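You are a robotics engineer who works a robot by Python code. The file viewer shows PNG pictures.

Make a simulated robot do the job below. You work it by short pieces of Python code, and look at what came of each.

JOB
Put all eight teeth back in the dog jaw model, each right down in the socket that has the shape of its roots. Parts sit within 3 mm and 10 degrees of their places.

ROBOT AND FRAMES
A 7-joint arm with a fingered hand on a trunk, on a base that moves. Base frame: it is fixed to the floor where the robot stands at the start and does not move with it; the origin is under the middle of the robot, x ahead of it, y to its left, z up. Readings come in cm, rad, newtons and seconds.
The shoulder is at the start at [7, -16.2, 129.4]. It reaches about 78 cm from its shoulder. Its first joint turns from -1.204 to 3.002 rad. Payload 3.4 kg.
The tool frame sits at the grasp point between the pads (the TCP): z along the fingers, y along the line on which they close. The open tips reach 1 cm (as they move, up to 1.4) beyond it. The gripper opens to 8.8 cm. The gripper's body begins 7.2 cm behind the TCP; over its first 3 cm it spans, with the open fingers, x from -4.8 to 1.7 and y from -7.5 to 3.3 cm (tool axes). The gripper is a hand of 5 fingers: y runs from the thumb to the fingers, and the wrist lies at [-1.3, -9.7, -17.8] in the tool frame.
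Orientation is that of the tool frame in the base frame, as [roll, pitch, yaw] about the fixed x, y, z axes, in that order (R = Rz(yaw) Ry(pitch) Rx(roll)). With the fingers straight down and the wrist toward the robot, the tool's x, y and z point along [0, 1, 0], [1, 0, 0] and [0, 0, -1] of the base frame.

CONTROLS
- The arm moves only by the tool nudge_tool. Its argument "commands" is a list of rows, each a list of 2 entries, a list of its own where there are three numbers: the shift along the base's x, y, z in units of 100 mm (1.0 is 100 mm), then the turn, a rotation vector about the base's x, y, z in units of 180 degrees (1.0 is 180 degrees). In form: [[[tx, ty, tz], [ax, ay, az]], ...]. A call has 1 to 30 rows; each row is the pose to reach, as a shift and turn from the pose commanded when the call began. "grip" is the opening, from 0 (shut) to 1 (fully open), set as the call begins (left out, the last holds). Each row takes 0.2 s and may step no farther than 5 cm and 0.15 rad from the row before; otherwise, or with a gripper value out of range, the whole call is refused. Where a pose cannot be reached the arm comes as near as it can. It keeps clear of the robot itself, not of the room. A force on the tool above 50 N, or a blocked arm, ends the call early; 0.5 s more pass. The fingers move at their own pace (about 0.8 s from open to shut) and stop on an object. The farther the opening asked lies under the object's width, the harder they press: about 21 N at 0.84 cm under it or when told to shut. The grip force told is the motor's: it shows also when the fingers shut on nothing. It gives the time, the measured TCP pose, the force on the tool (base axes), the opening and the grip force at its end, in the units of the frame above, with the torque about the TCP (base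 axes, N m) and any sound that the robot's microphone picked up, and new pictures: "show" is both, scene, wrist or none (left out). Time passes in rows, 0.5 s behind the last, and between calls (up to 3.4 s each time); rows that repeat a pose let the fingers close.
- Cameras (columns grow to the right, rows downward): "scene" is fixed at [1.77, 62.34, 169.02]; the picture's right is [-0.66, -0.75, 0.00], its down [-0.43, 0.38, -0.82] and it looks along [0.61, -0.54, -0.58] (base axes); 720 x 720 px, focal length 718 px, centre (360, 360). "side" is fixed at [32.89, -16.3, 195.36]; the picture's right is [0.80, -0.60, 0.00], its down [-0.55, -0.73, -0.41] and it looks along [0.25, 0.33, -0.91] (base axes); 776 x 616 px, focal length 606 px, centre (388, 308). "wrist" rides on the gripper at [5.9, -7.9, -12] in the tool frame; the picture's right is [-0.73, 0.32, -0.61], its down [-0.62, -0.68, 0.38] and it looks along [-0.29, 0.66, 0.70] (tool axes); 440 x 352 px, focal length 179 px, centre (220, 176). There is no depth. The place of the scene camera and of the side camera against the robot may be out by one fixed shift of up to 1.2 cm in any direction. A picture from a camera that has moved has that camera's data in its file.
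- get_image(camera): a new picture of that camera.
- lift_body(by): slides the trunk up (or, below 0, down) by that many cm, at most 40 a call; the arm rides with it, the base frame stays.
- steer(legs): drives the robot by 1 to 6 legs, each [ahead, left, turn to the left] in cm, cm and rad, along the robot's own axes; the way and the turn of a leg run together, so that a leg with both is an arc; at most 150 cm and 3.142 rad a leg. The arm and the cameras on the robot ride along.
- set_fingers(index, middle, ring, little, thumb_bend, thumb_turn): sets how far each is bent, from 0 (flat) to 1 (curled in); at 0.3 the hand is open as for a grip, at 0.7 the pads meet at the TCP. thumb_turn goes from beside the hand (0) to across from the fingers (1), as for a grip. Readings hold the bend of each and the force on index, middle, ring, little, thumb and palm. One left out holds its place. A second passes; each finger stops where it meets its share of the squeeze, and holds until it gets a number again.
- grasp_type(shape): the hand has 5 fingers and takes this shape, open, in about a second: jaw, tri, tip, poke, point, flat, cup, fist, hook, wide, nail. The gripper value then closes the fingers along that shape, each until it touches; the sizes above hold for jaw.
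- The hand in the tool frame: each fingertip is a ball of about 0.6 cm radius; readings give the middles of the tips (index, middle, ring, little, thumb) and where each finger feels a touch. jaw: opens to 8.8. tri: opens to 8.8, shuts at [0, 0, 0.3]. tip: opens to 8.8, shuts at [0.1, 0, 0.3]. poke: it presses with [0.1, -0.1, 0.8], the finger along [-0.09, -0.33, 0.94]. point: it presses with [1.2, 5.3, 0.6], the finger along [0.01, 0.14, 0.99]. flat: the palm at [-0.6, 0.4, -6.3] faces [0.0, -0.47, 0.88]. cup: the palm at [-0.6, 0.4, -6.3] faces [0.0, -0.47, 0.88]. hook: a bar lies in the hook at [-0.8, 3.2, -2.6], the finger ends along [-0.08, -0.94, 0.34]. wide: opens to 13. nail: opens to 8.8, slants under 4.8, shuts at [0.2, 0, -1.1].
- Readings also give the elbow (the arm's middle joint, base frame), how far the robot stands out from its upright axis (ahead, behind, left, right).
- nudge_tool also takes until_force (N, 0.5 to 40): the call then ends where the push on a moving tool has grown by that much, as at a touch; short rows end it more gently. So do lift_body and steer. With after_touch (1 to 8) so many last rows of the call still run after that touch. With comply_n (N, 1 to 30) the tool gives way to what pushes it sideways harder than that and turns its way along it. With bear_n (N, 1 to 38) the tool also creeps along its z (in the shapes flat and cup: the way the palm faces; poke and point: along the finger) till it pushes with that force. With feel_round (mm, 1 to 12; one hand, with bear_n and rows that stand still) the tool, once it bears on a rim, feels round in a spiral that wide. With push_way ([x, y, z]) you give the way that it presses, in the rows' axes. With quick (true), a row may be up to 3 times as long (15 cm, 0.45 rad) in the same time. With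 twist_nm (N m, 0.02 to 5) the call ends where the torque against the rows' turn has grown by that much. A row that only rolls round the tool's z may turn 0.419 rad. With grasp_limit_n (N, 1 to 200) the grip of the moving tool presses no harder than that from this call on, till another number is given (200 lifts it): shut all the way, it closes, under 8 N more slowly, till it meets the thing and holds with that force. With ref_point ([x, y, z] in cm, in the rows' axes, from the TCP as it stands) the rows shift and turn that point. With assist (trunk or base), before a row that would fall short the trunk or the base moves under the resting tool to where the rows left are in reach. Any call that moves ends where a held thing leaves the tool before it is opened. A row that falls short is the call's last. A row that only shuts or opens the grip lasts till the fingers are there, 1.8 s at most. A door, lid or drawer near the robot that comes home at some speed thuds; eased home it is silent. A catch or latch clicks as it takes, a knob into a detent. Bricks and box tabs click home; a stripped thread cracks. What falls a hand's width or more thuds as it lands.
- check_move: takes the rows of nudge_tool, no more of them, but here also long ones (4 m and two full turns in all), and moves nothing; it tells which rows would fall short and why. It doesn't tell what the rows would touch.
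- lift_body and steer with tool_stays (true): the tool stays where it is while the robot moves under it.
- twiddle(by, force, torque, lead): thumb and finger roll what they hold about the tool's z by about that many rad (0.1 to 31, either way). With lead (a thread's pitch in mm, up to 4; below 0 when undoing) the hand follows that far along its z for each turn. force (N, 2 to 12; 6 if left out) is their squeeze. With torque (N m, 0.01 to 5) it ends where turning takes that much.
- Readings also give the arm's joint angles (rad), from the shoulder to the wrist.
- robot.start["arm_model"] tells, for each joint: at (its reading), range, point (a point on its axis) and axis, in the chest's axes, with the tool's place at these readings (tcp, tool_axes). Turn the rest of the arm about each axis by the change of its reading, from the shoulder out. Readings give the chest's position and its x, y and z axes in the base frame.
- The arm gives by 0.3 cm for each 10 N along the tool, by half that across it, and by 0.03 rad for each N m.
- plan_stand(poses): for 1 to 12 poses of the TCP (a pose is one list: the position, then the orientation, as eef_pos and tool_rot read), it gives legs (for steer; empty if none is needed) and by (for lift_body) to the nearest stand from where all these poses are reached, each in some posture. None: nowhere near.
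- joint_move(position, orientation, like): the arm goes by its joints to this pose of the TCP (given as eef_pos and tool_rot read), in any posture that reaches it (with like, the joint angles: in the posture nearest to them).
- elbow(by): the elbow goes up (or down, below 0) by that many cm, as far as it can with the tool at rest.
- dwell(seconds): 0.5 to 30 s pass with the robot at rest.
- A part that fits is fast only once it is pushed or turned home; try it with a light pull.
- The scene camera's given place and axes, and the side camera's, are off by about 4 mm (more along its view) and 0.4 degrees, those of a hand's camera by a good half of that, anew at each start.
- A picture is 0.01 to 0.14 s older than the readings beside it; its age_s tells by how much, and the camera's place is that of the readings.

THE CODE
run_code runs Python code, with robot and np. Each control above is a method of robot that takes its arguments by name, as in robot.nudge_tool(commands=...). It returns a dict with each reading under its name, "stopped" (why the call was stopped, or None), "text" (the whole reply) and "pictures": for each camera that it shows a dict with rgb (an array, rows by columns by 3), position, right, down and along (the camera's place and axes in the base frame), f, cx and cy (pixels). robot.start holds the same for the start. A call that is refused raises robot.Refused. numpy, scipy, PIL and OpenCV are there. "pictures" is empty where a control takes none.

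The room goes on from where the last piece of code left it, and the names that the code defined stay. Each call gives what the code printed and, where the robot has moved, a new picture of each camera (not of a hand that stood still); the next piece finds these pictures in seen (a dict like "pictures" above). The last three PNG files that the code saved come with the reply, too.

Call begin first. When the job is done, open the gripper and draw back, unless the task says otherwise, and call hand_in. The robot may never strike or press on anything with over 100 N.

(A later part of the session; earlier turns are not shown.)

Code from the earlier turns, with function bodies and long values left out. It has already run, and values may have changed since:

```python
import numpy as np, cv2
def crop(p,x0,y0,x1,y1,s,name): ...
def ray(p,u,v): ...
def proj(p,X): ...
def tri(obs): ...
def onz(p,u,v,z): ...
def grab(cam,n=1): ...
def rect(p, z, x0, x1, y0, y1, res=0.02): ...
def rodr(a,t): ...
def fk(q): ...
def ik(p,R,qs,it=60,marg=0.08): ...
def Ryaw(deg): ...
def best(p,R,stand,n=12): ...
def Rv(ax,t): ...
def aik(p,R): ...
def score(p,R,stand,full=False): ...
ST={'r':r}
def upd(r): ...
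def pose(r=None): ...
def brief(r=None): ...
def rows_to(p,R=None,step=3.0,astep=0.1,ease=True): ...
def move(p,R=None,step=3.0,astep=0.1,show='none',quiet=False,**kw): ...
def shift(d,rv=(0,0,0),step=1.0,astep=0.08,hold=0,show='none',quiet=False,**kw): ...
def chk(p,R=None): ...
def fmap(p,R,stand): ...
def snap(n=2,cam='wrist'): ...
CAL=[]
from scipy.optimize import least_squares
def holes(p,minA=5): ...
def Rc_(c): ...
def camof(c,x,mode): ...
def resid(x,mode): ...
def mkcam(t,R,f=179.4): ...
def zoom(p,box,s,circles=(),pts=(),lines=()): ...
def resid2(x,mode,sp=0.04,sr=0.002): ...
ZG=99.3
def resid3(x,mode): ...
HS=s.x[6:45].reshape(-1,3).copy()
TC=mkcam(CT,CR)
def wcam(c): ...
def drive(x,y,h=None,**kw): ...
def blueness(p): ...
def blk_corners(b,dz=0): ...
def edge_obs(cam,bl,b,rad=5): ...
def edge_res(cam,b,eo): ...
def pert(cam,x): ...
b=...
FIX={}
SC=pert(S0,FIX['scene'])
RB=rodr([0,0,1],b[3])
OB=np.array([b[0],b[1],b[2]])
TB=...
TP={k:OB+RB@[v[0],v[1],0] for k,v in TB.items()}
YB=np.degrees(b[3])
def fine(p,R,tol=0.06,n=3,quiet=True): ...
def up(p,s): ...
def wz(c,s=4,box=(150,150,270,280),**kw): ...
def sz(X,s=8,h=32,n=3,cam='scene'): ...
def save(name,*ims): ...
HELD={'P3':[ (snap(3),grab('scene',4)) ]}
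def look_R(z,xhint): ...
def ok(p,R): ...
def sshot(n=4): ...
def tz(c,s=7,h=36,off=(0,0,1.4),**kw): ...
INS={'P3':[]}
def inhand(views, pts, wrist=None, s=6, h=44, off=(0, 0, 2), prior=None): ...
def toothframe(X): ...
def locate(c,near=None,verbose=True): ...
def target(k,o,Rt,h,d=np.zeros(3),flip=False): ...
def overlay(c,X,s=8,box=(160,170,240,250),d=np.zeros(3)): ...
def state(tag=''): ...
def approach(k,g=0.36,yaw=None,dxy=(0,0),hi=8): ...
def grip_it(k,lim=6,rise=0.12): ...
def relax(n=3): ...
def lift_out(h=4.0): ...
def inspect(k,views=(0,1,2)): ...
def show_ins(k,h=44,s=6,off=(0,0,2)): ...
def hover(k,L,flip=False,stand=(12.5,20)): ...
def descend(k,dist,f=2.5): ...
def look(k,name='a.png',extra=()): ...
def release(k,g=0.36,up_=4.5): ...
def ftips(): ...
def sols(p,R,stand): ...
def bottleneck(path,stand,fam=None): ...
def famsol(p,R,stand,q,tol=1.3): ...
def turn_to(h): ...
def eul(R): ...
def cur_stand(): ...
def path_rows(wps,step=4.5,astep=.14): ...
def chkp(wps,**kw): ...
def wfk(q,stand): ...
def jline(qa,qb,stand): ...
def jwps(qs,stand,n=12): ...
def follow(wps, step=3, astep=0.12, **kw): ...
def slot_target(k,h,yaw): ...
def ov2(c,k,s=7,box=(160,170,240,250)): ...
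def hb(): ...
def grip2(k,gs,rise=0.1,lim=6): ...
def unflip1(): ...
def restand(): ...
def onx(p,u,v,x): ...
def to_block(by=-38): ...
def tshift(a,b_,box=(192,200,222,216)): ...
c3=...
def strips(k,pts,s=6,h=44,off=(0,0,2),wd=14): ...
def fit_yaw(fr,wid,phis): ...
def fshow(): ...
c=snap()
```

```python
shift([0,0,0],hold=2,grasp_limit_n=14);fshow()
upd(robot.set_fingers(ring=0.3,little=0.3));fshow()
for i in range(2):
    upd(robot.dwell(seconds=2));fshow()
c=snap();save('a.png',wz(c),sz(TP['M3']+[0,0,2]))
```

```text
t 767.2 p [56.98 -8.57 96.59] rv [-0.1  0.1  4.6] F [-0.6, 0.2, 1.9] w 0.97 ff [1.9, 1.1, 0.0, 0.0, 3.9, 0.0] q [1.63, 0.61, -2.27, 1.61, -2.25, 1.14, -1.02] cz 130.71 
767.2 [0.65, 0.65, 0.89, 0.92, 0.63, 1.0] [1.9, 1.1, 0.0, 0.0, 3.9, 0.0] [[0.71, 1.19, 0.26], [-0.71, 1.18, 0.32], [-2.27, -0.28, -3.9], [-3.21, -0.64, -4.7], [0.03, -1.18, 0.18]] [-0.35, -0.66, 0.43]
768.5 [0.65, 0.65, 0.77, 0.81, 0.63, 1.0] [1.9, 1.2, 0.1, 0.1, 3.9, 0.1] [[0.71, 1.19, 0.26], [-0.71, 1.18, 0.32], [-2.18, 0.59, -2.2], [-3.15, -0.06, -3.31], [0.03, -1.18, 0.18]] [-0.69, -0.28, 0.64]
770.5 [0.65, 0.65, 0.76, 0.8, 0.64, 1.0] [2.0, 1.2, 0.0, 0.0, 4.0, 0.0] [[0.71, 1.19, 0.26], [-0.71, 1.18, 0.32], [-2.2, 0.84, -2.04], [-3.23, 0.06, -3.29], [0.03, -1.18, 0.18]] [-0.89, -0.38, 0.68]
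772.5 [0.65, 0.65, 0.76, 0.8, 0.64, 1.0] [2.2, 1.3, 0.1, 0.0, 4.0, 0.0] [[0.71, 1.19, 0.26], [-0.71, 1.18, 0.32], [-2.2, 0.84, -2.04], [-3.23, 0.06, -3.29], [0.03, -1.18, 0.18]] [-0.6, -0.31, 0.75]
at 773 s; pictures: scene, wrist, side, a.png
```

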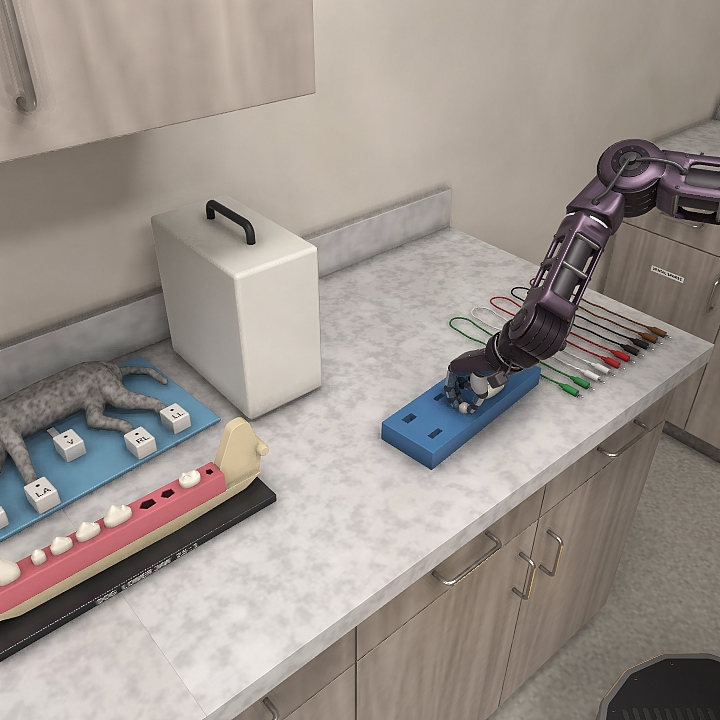

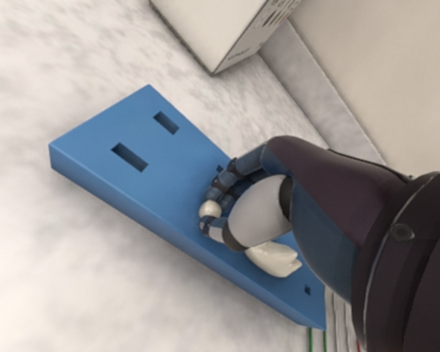

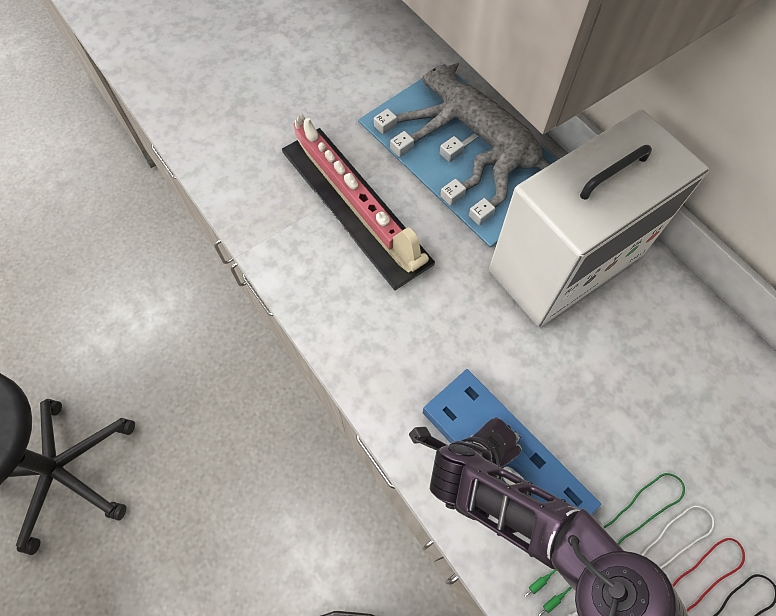

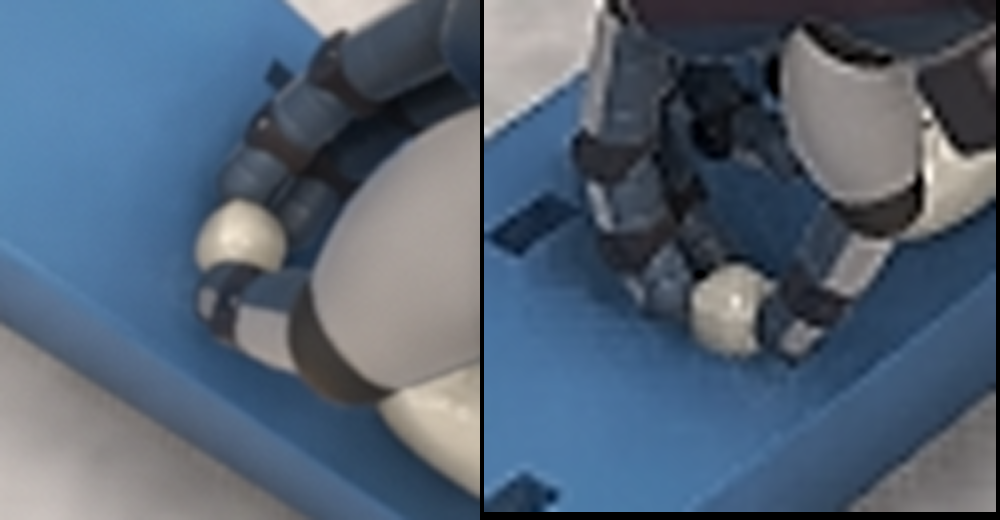

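```python
shift([0,0,0],hold=2,grasp_limit_n=200);fshow()
for i in range(3):
    upd(robot.set_fingers(ring=0.3,little=0.3));fshow()
    upd(robot.dwell(seconds=1));fshow()
    if max(ST['r']['bend'][2:4])<0.4:break
c=snap();save('a.png',wz(c),sz(TP['M3']+[0,0,2]))
```

```text
t 773.3 p [56.98 -8.57 96.59] rv [-0.1  0.1  4.6] F [-0.6, -1.4, 0.2] w 0.97 ff [2.1, 1.3, 0.0, 0.0, 4.1, 0.0] q [1.63, 0.61, -2.27, 1.61, -2.25, 1.14, -1.02] cz 130.71 
773.3 [0.65, 0.65, 0.64, 0.73, 0.64, 1.0] [2.1, 1.3, 0.0, 0.0, 4.1, 0.0] [[0.71, 1.19, 0.26], [-0.71, 1.18, 0.32], [-2.21, 2.09, -1.15], [-3.19, 1.05, -2.39], [0.03, -1.18, 0.18]] [-0.89, -0.05, 0.89]
774.4 [0.65, 0.65, 0.49, 0.63, 0.63, 1.0] [1.9, 1.3, 0.0, 0.0, 3.7, 0.1] [[0.71, 1.19, 0.26], [-0.71, 1.18, 0.32], [-2.28, 3.1, -0.35], [-3.22, 1.94, -1.64], [0.03, -1.18, 0.18]] [-0.87, -0.38, 0.56]
775.4 [0.65, 0.65, 0.48, 0.62, 0.63, 1.0] [1.9, 1.3, 0.1, 0.0, 3.6, 0.0] [[0.71, 1.19, 0.26], [-0.71, 1.18, 0.32], [-2.28, 3.16, -0.43], [-3.2, 1.97, -1.56], [0.03, -1.18, 0.18]] [-0.31, -0.33, 0.51]
776.4 [0.65, 0.65, 0.38, 0.52, 0.63, 1.0] [1.9, 1.2, 0.1, 0.0, 3.6, 0.0] [[0.71, 1.19, 0.26], [-0.71, 1.18, 0.32], [-2.36, 4.21, -0.03], [-3.37, 2.87, -1.25], [0.03, -1.18, 0.18]] [-0.41, -0.3, 0.71]
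777.4 [0.65, 0.65, 0.36, 0.51, 0.63, 1.0] [1.9, 1.2, 0.1, 0.0, 3.6, 0.1] [[0.71, 1.19, 0.26], [-0.71, 1.18, 0.32], [-2.27, 4.36, 0.06], [-3.29, 2.98, -1.18], [0.03, -1.18, 0.18]] [-0.56, -0.52, 0.71]
778.3 [0.65, 0.65, 0.3, 0.44, 0.63, 1.0] [1.9, 1.2, 0.0, 0.0, 3.5, 0.1] [[0.71, 1.19, 0.26], [-0.71, 1.18, 0.32], [-2.31, 5.05, 0.04], [-3.4, 3.95, -1.32], [0.03, -1.18, 0.18]] [-0.5, -0.53, 0.35]
779.3 [0.65, 0.65, 0.3, 0.43, 0.63, 1.0] [1.9, 1.2, 0.0, 0.0, 3.6, 0.0] [[0.71, 1.19, 0.26], [-0.71, 1.18, 0.32], [-2.31, 5.05, 0.04], [-3.39, 3.99, -1.3], [0.03, -1.18, 0.18]] [-0.27, -0.21, 0.44]
at 779 s; pictures: scene, wrist, side, a.png
```

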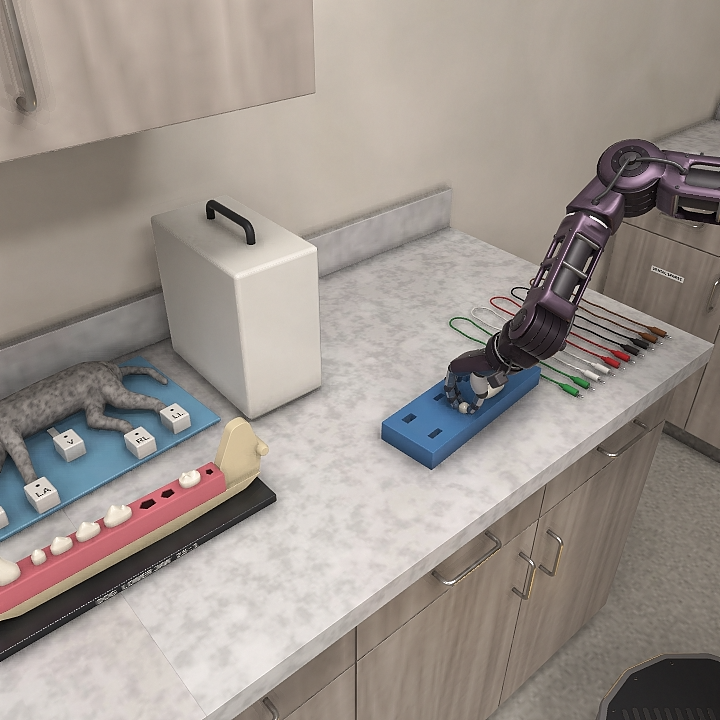

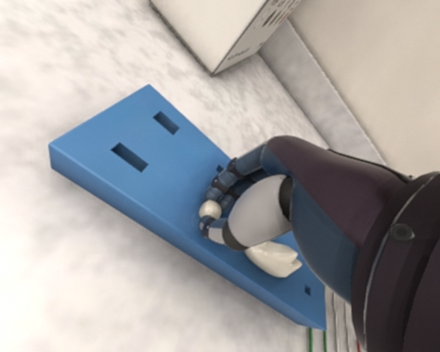

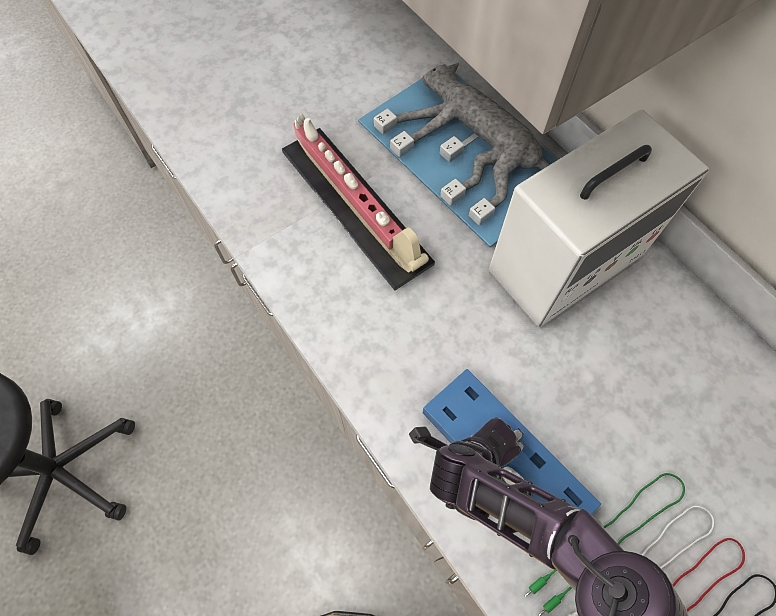

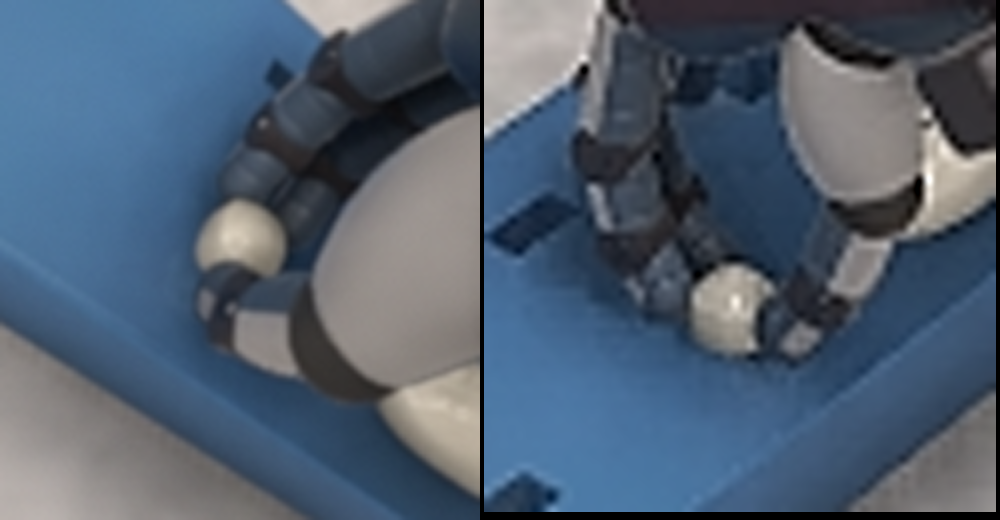

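```python
c1=lift_out(3.0);fshow()
upd(robot.dwell(seconds=20));fshow();c2=snap(2);print(tshift(c1,c2),ST['r'].get('touch'))
save('a.png',wz(c1,7,(170,180,240,250)),wz(c2,7,(170,180,240,250)),sz(pose()[0]-[0,0,1.2],12,20,n=6))
```

```text
t 780.8 p [56.93 -8.58 97.65] rv [-0.1  0.1  4.6] F [-0.3, -0.3, 0.3] w 0.98 ff [2.2, 1.3, 0.0, 0.1, 3.2, 0.0] q [1.66, 0.62, -2.26, 1.63, -2.23, 1.16, -1.03] cz 130.71 
t 782.3 p [56.98 -8.49 99.52] rv [-0.1  0.1  4.6] F [0.2, -0.2, -0.4] w 0.98 ff [2.2, 1.3, 0.0, 0.1, 3.3, 0.0] q [1.7, 0.64, -2.25, 1.66, -2.21, 1.18, -1.06] cz 130.71 
[[0.71, 1.19, 0.26], [-0.71, 1.18, 0.32], [0.03, -1.18, 0.18]]
782.3 [0.65, 0.65, 0.3, 0.43, 0.63, 1.0] [2.2, 1.3, 0.0, 0.1, 3.3, 0.0] [[0.71, 1.19, 0.26], [-0.71, 1.18, 0.32], [-2.31, 5.05, 0.04], [-3.39, 3.99, -1.3], [0.03, -1.18, 0.18]] None
802.3 [0.65, 0.65, 0.3, 0.43, 0.63, 1.0] [2.2, 1.3, 0.0, 0.0, 3.2, 0.0] [[0.71, 1.19, 0.26], [-0.71, 1.18, 0.32], [-2.31, 5.05, 0.04], [-3.39, 3.99, -1.3], [0.03, -1.18, 0.18]] [0.01, -0.01, -0.05]
[-0.08  0.06] [[0.56, 0.82, 0.28], [-0.37, 0.8, 0.21], None, None, [0.11, -0.71, 0.26]]
at 802 s; pictures: scene, wrist, side, a.png
```

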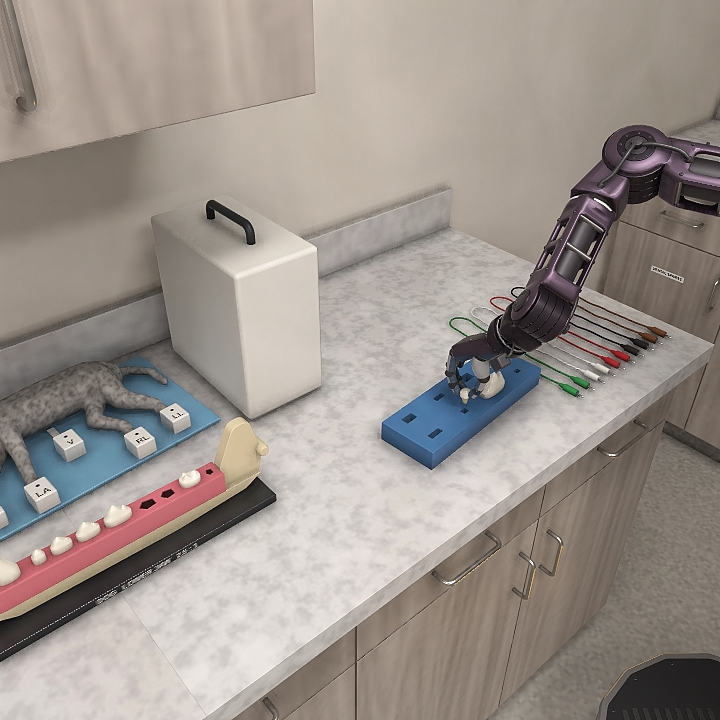

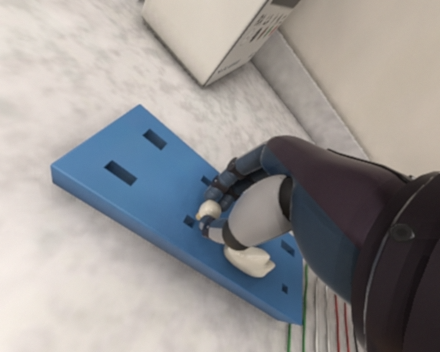

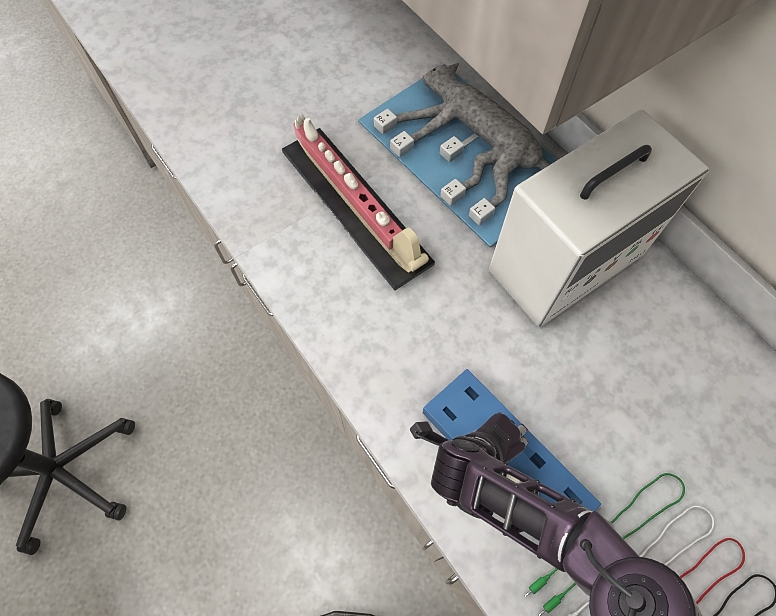

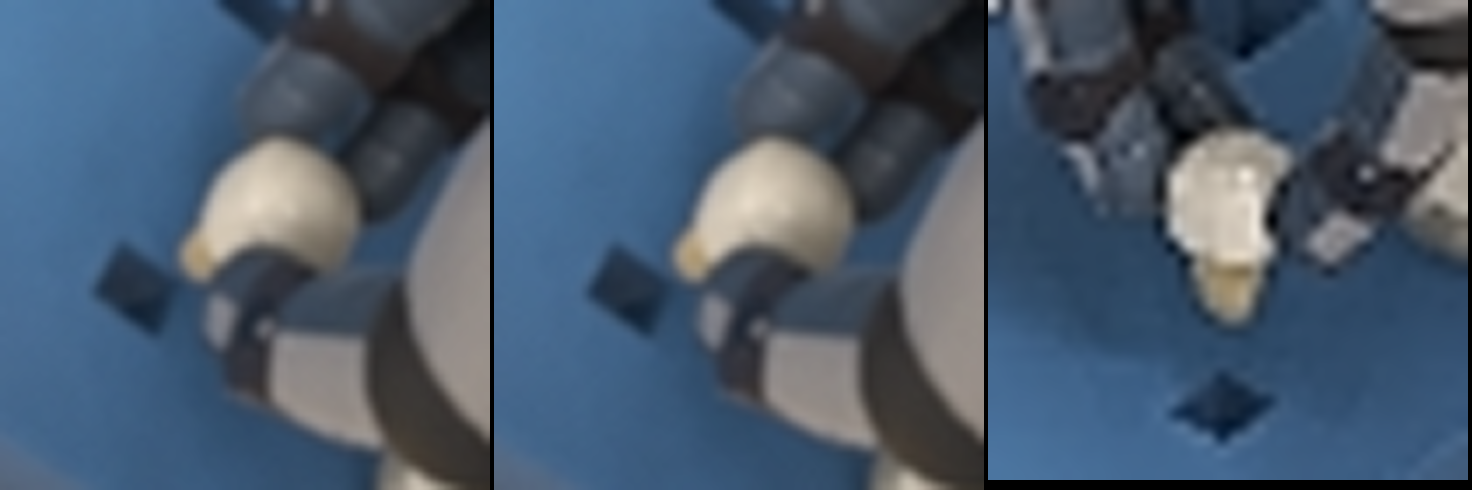

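```python
w0=inspect('M3');show_ins('M3');fshow()
save('a.png',*[wz(c,7,(170,180,240,250)) for c in (c2,w0,HELD['M3'])])
```

```text
t 807.2 p [ 59.44  18.5  111.88] rv [0.1 0.2 0. ] F [-0.9, 0.6, 0.6] w 0.97 ff [2.2, 1.3, 0.0, 0.0, 3.3, 0.1] q [1.95, 0.56, -2.22, 1.57, -1.89, 1.31, -1.23] cz 130.76 
   base [4.97, -11.57, 130.76] [4.5, -11.73, 0.846]
t 826.4 p [ 59.6   18.47 111.67] rv [ 0. -0.  0.] F [-0.8, -0.6, -0.2] w 0.93 ff [2.2, 1.1, 0.1, 0.0, 3.0, 0.0] q [2.04, 0.48, -2.38, 1.57, -1.8, 1.19, -1.2] cz 130.79 
[[0.71, 1.19, 0.26], [-0.71, 1.18, 0.32], [-0.02, -1.13, 0.13]]
826.4 [0.64, 0.65, 0.3, 0.43, 0.64, 1.0] [2.2, 1.1, 0.1, 0.0, 3.0, 0.0] [[0.71, 1.19, 0.26], [-0.71, 1.18, 0.32], [-2.31, 5.05, 0.04], [-3.39, 3.99, -1.3], [-0.02, -1.13, 0.13]] None
at 826 s; pictures: scene, wrist, side, b.png, a.png
```

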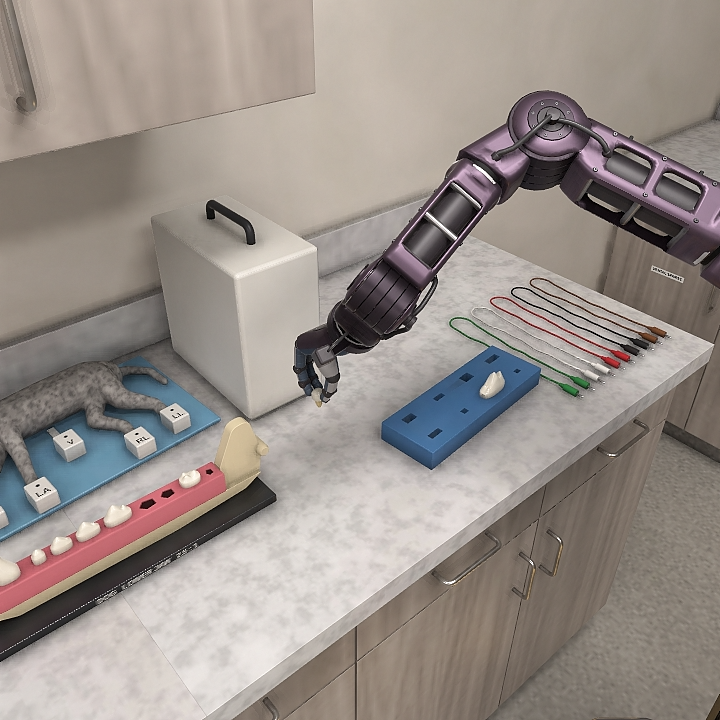

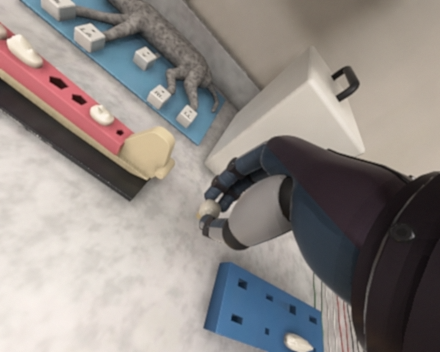

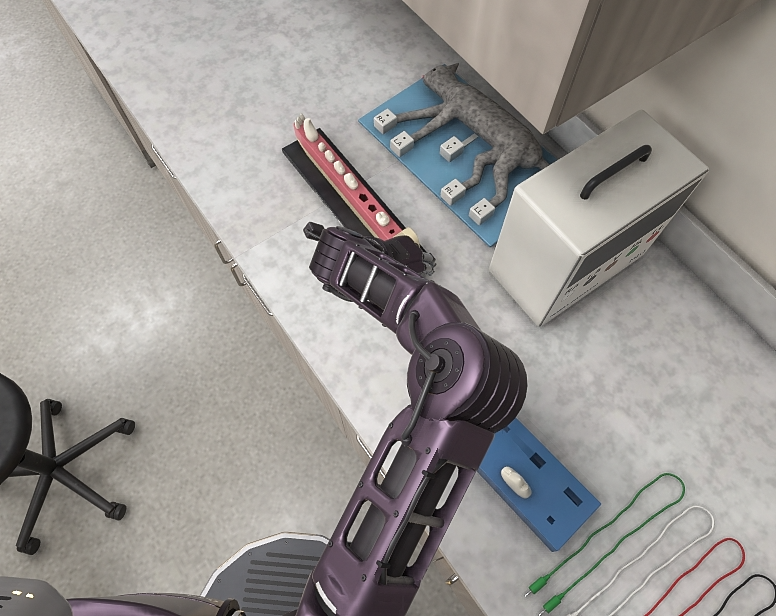

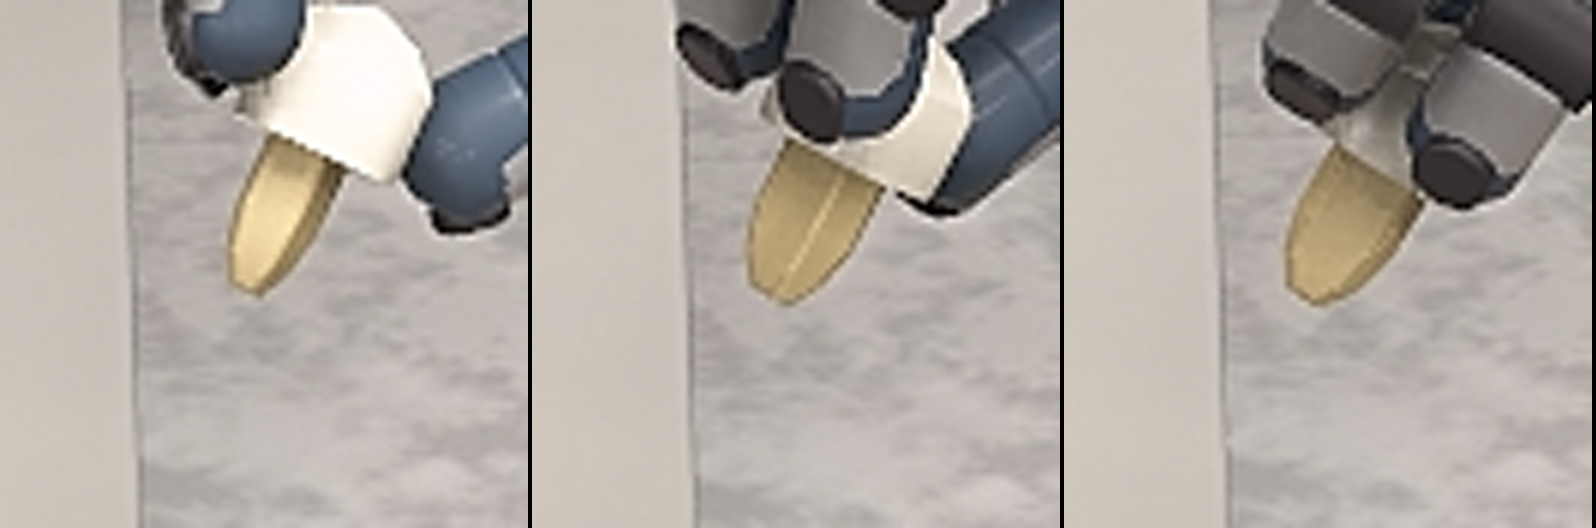

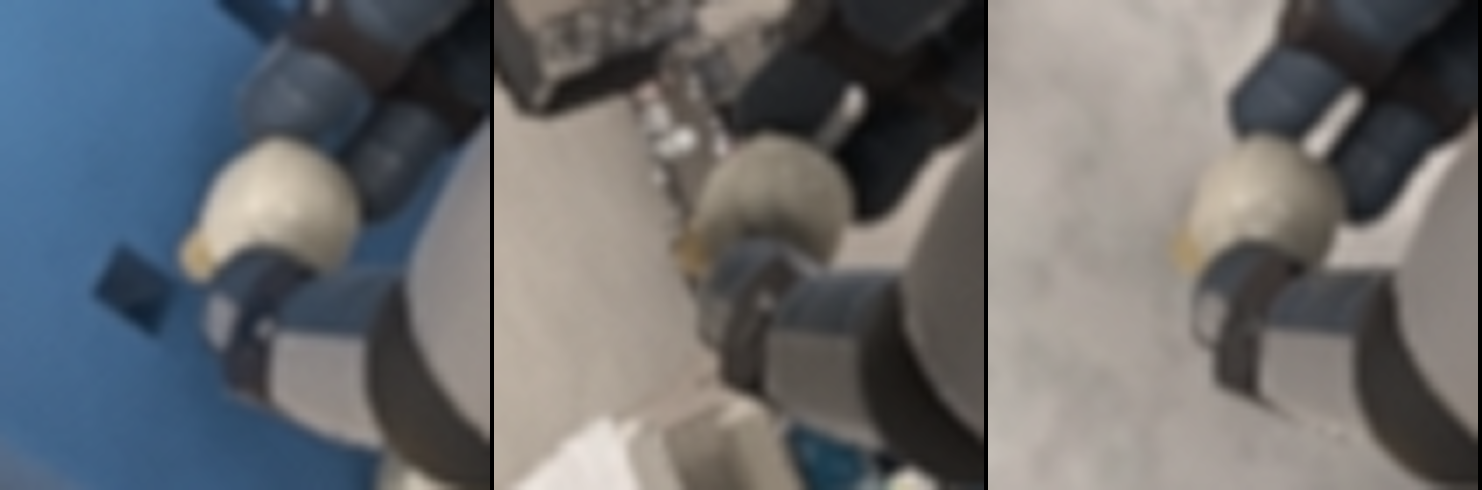

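```python
pts={'ft':{0:(246,291),1:(779-532,299),2:(1308-1064,297)},'fb':{0:(308,153),1:(837-532,165),2:(1380-1064,170)}}
X=inhand(INS['M3'],pts,prior=(np.array([-3.3,-1.0]),2.0))
o,Rt=toothframe(X)
save('b.png',*strips('M3',pts))
# socket from the best wrist views
tiles=[]
for c in CAL:
    cam=wcam(c);uv=proj(cam,HS[12])
    if 10<uv[0]<430 and 10<uv[1]<345 and any(np.hypot(*(h_[:2]-uv))<3 for h_ in c['h']):
        tiles.append(rect(cam,ZG,HS[12,0]-1.2,HS[12,0]+1.2,HS[12,1]-1.2,HS[12,1]+1.2,0.01))
tiles.append(rect(SC,ZG,HS[12,0]-1.2,HS[12,0]+1.2,HS[12,1]-1.2,HS[12,1]+1.2,0.01))
tiles.append(rect(SC,ZG,HS[1,0]-1.2,HS[1,0]+1.2,HS[1,1]-1.2,HS[1,1]+1.2,0.01))
save('a.png',*tiles)
cam=wcam(c2);save('c.png',rect(cam,b[2],TP['M3'][0]-1.5,TP['M3'][0]+1.5,TP['M3'][1]-1.5,TP['M3'][1]+1.5,0.01),rect(wcam(c3),b[2],TP['P1'][0]-1.5,TP['P1'][0]+1.5,TP['P1'][1]-1.5,TP['P1'][1]+1.5,0.01))
```

```text
cost 2.01 g [-3.4 -1.1] dv [ 0.6 -1.  -0.4  0.5 -0.2  0.4]
   ft [ 0.12 -0.13  2.26] wrist px [197.  217.7]
   fb [0.06 0.06 0.95] wrist px [206.3 212.8]
root length 1.33
origin [0.06 0.06 0.95] rotvec deg (tool) [8.4 2.6 0.2]
0 phi 3.1
1 phi 49.5
2 phi 85.0
at 826 s; pictures: b.png, a.png, c.png
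```

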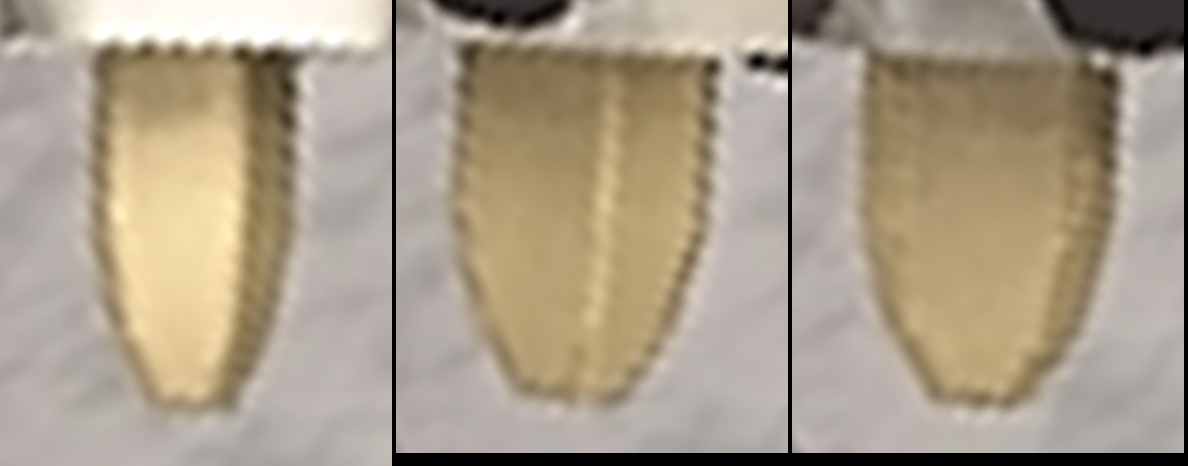

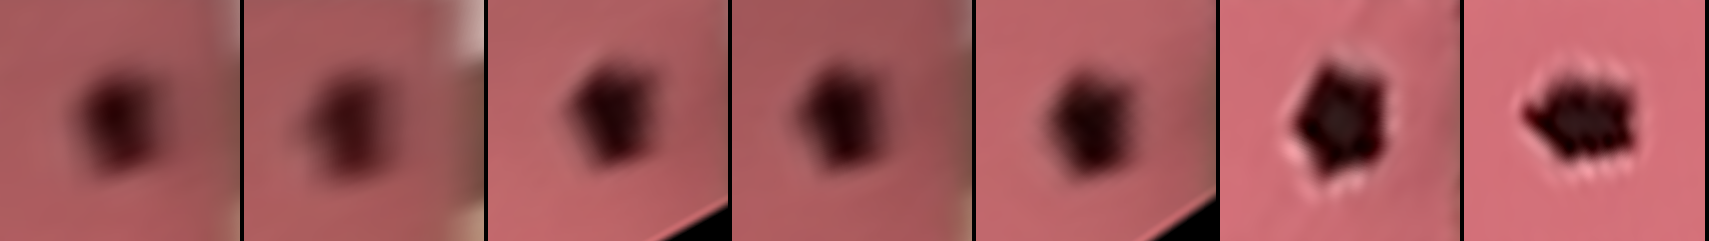

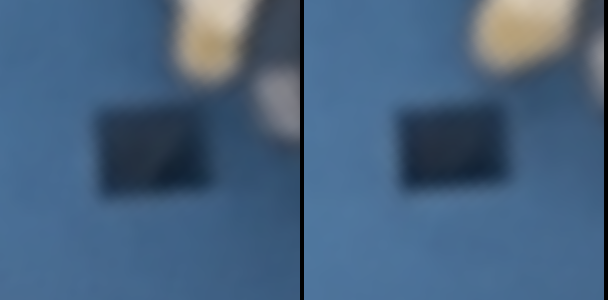

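```python
def fit_pent(obsv,phis,x0):
    # obsv per view: (width, [(fraction, vertex)])
    th=np.radians([0,72,144,-144,-72])
    def f(x):
        V=np.c_[x[0]*np.cos(th),x[1]*np.sin(th)];out=[]
        for (w,rs),ph in zip(obsv,phis):
            a=np.radians(ph-x[2]);s=V@[np.sin(a),-np.cos(a)]
            out+=[(np.ptp(s)-w)/.02]+[(s[vi]-s.min()-fr*w)/.015 for fr,vi in rs]
        return out
    r=least_squares(f,x0);print(r.x.round(2),r.fun.round(1));return r.x[2]
k_=1/14/19.3
psi=fit_pent([(202*k_,[(.745,1)]),(253*k_,[(.575,2)]),(252*k_,[(.2,3),(.805,2)])],[3.1,49.5,85],[.4,.5,-90])
Rt=look_R(X['ft']-X['fb'],[np.cos(np.radians(psi+90)),np.sin(np.radians(psi+90)),0])
drive(4.4,-34)
p,R=slot_target('M3',5,YB);follow([(p,R)],step=2)
p,R=slot_target('M3',1.75,YB);fine(p,R,quiet=False)
def ov3(c,k,s=7,box=(160,170,240,250)):
    cam=wcam(c);return wz(c,s,box,pts=[(proj(TC,X['ft']),(255,0,0)),(proj(cam,TP[k]),(0,255,0))])
c=snap(3);save('a.png',ov3(c,'M3'),sz(TP['M3']+[0,0,1],12,20))
```

```text
[  0.4    0.5  -95.84] [ 0.5  0.3 -2.2 -3.4  1.3  0.2  2.1]
t 828.5 p [ 58.82  -3.76 111.82] rv [ 0.1 -0.3  0.2] F [0.6, -0.1, 0.8] w 0.93 ff [2.2, 1.3, 0.0, 0.0, 3.0, 0.0] q [2.04, 0.48, -2.38, 1.57, -1.8, 1.19, -1.19] cz 130.71 
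   base [4.37, -34.06, 130.71] [4.29, -33.5, 0.847]
t 830.4 p [ 56.84  -8.56 101.4 ] rv [-2.5 -8.3 -1. ] F [0.7, 1.2, -0.6] w 0.92 ff [2.0, 1.0, 0.0, 0.1, 3.0, 0.1] q [1.86, 0.46, -2.51, 1.76, -2.15, 1.26, -0.76] cz 130.86 
t 832.0 p [56.84 -8.55 98.24] rv [-2.8 -8.5 -1. ] F [0.9, -0.3, -0.1] w 0.92 ff [2.0, 1.1, 0.1, 0.0, 2.9, 0.0] q [1.77, 0.44, -2.51, 1.71, -2.19, 1.24, -0.73] cz 130.86
at 832 s; pictures: scene, wrist, side, a.png
```

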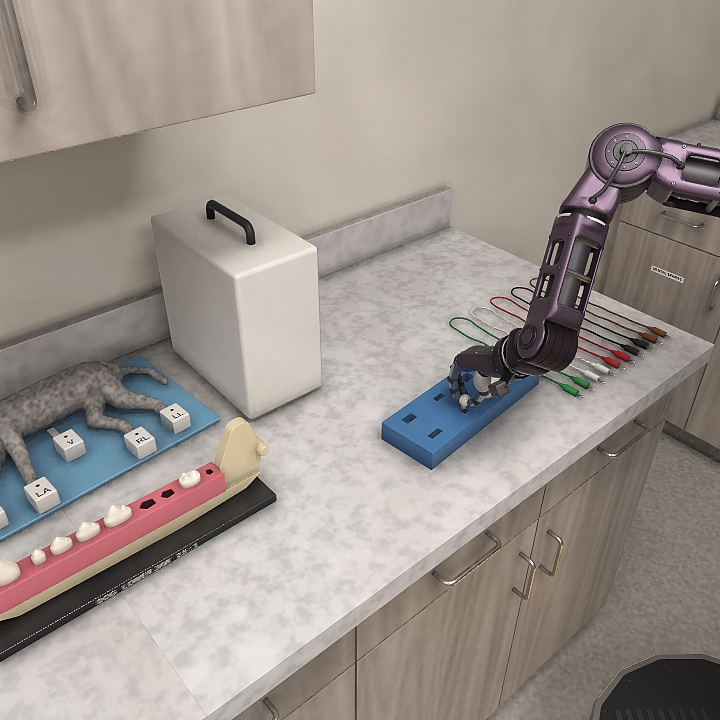

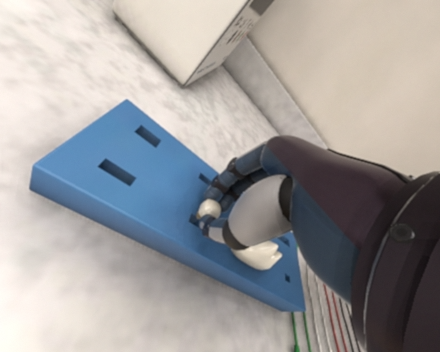

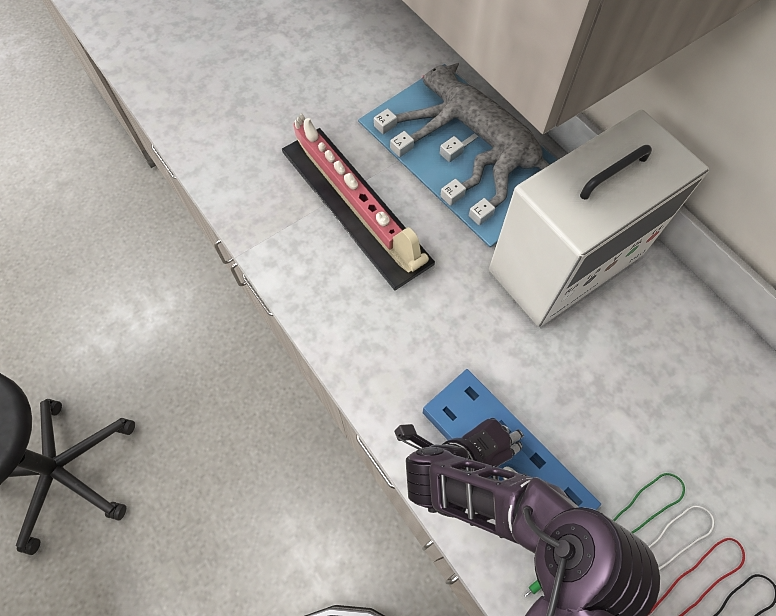

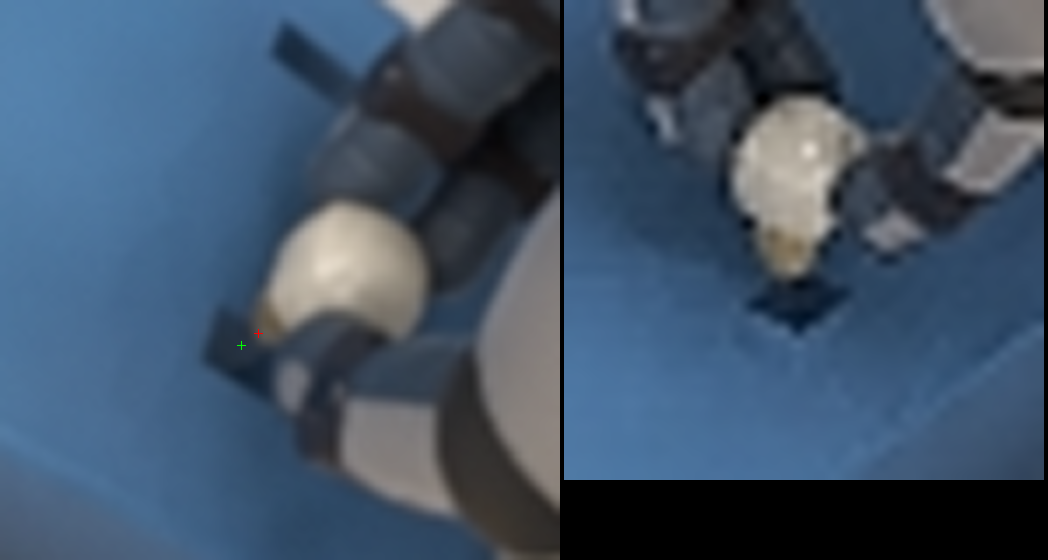

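```python
shift([-0.1,0,0],quiet=True)
r=shift([0,0,-1.1],step=0.06,until_force=2.2,hold=2);hb()
if not r['stopped']:r=shift([0,0,-0.9],step=0.05,until_force=2.2,hold=2)
h=hb();fshow();ims=[sz(TP['M3']+[0,0,1],12,20)]
if h<0.25:
    shift([0,0,0.04],quiet=True)
    upd(robot.set_fingers(index=0.55,middle=0.55,thumb_bend=0.55));fshow();upd(robot.dwell(seconds=1));fshow()
    ims.append(sz(TP['M3']+[0,0,1],12,20))
    shift([0,0,3],step=.6);ims.append(sz(TP['M3']+[0,0,1],12,20))
save('a.png',*ims)
```

```text
t 837.1 p [56.74 -8.51 97.41] rv [-2.9 -8.6 -0.9] F [0.6, 0.3, 0.3] w 0.92 ff [2.1, 1.2, 0.0, 0.0, 2.9, 0.0] q [1.66, 0.45, -2.45, 1.65, -2.26, 1.27, -0.74] cz 132.51 
   h over block 0.91 [-0.21, -0.2, -0.03]
t 840.5 p [56.83 -8.45 96.72] rv [-2.9 -8.6 -0.9] F [-0.7, -0.8, -0.2] w 0.89 ff [2.0, 1.4, 0.0, 0.0, 3.5, 0.0] q [1.65, 0.45, -2.45, 1.64, -2.26, 1.26, -0.73] cz 132.51 STOP:stopped in row 15: the force on the tool changed by as much as was asked; the commanded pose now lies on the row's line, as far along as the tool got
   h over block 0.22 None
840.5 [0.64, 0.65, 0.3, 0.43, 0.64, 1.0] [2.0, 1.4, 0.0, 0.0, 3.5, 0.0] [[0.71, 1.19, 0.26], [-0.71, 1.18, 0.32], [-2.31, 5.05, 0.04], [-3.39, 3.99, -1.3], [-0.02, -1.13, 0.13]] None
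842.1 [0.55, 0.54, 0.3, 0.3, 0.5, 1.0] [0.0, 0.1, 0.1, 0.0, 3.8, 0.0] [[0.47, 2.19, 0.3], [-0.79, 2.26, 0.39], [-2.31, 5.05, 0.04], [-3.6, 4.83, -1.65], [-0.05, -2.33, 0.2]] [-0.19, -0.22, 0.37]
843.1 [0.55, 0.54, 0.3, 0.3, 0.53, 1.0] [0.0, 0.0, 0.0, 0.0, 4.1, 0.0] [[0.47, 2.19, 0.3], [-0.79, 2.26, 0.39], [-2.31, 5.05, 0.04], [-3.6, 4.83, -1.65], [0.03, -2.09, 0.15]] [-2.94, -0.96, 1.11]
t 844.6 p [56.7  -8.43 99.68] rv [-3.  -8.5 -1. ] F [-0.9, 0.6, -0.8] w 2.39 ff [0.1, 0.1, 0.0, 0.0, 0.1, 0.0] q [1.72, 0.48, -2.44, 1.7, -2.23, 1.3, -0.76] cz 132.49
at 845 s; pictures: scene, wrist, side, a.png
```

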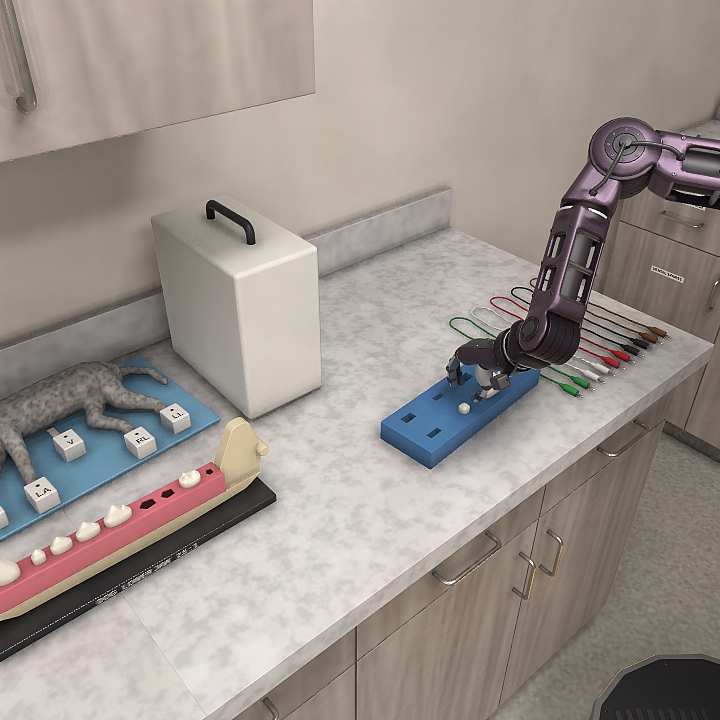

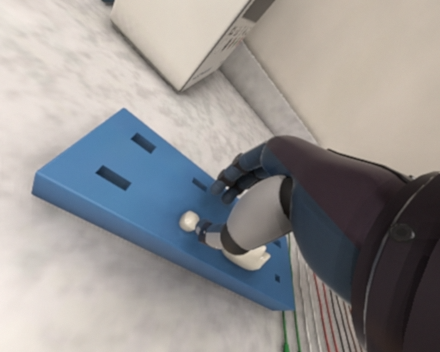

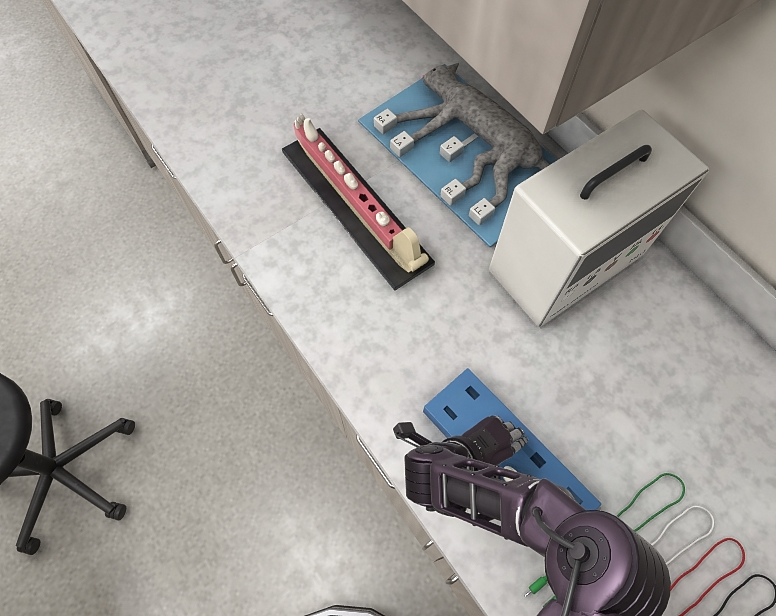

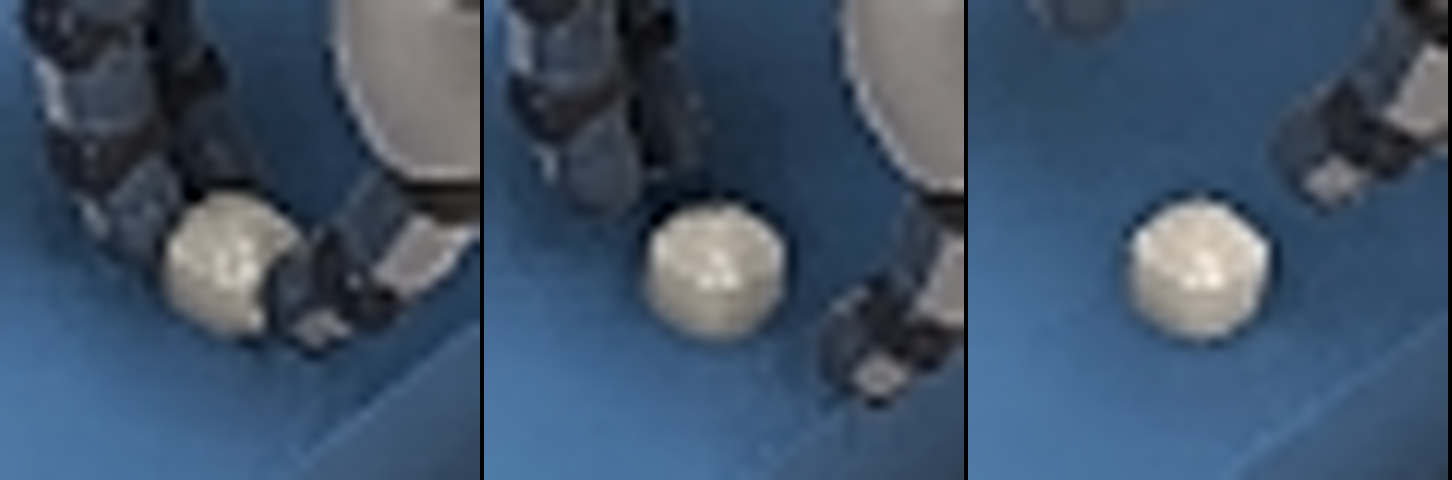

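```python
shift([0,0,5],step=1.5,quiet=True)
p=pose()[0];move([57,-8,108],Ryaw(30),step=2)
upd(robot.grasp_type(shape='tri'));shift([0,0,0],grip=0.38,hold=3,grasp_limit_n=6,quiet=True)
def refit_block(extra=()):
    global b,RB,OB,TP,YB
    obs_=[(pert(c,FIX[n]),c) for n,c in(('scene',grab('scene',3)),('side',grab('side',3)))]+[(wcam(c),c) for c in extra]
    bb=b.copy()
    for rad in(5,3):
        EO=[edge_obs(cam,blueness(c),bb,rad) for cam,c in obs_]
        def f(x):
            t=bb.copy();t[[0,1,3]]=x;return np.concatenate([edge_res(cam,t,e) for (cam,c),e in zip(obs_,EO)])
        s=least_squares(f,bb[[0,1,3]],loss='soft_l1',f_scale=.5);bb[[0,1,3]]=s.x
    print('block moved',(bb-b)[[0,1]].round(2),'deg',np.degrees(bb[3]-b[3]).round(2),[len(e) for e in EO])
    b=bb;RB=rodr([0,0,1],b[3]);OB=b[:3].copy();YB=np.degrees(b[3]);TP={k:OB+RB@[v[0],v[1],0] for k,v in TB.items()}
b_start=b.copy()
upd(robot.dwell(seconds=.5));c=snap(3);refit_block([c]);print(TP['M3'])
for stand in ((8,-42,1.3,133),(8,-42,1.5,133),(10,-38,1.5,133),(10,-46,1.5,133),(12,-46,1.7,133)):
    print(stand,[None if s_ is None else (s_[0].round(2).tolist(),round(s_[1],2)) for s_ in [famsol(TP['M3']+[0,0,h],Ryaw(95),stand,np.array([1.7,1,-2.2,1.8,-2.2,.8,-2.2]),.9) for h in(1,10)]])
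```

```text
t 847.6 p [ 56.9   -7.95 107.87] rv [ 0.2  0.1 30.3] F [-0.6, -0.1, -0.5] w 2.39 ff [0.0, 0.0, 0.0, 0.0, 0.0, 0.0] q [1.84, 0.85, -2.2, 1.87, -2.24, 1.03, -1.51] cz 132.66 
block moved [0.09 0.02] deg -0.27 [38, 31, 50]
[57.1181313  -8.53170401 95.56629722]
(8, -42, 1.3, 133) [None, None]
(8, -42, 1.5, 133) [None, None]
(10, -38, 1.5, 133) [None, None]
(10, -46, 1.5, 133) [None, None]
(12, -46, 1.7, 133) [None, None]
at 851 s; pictures: scene, wrist, side
```

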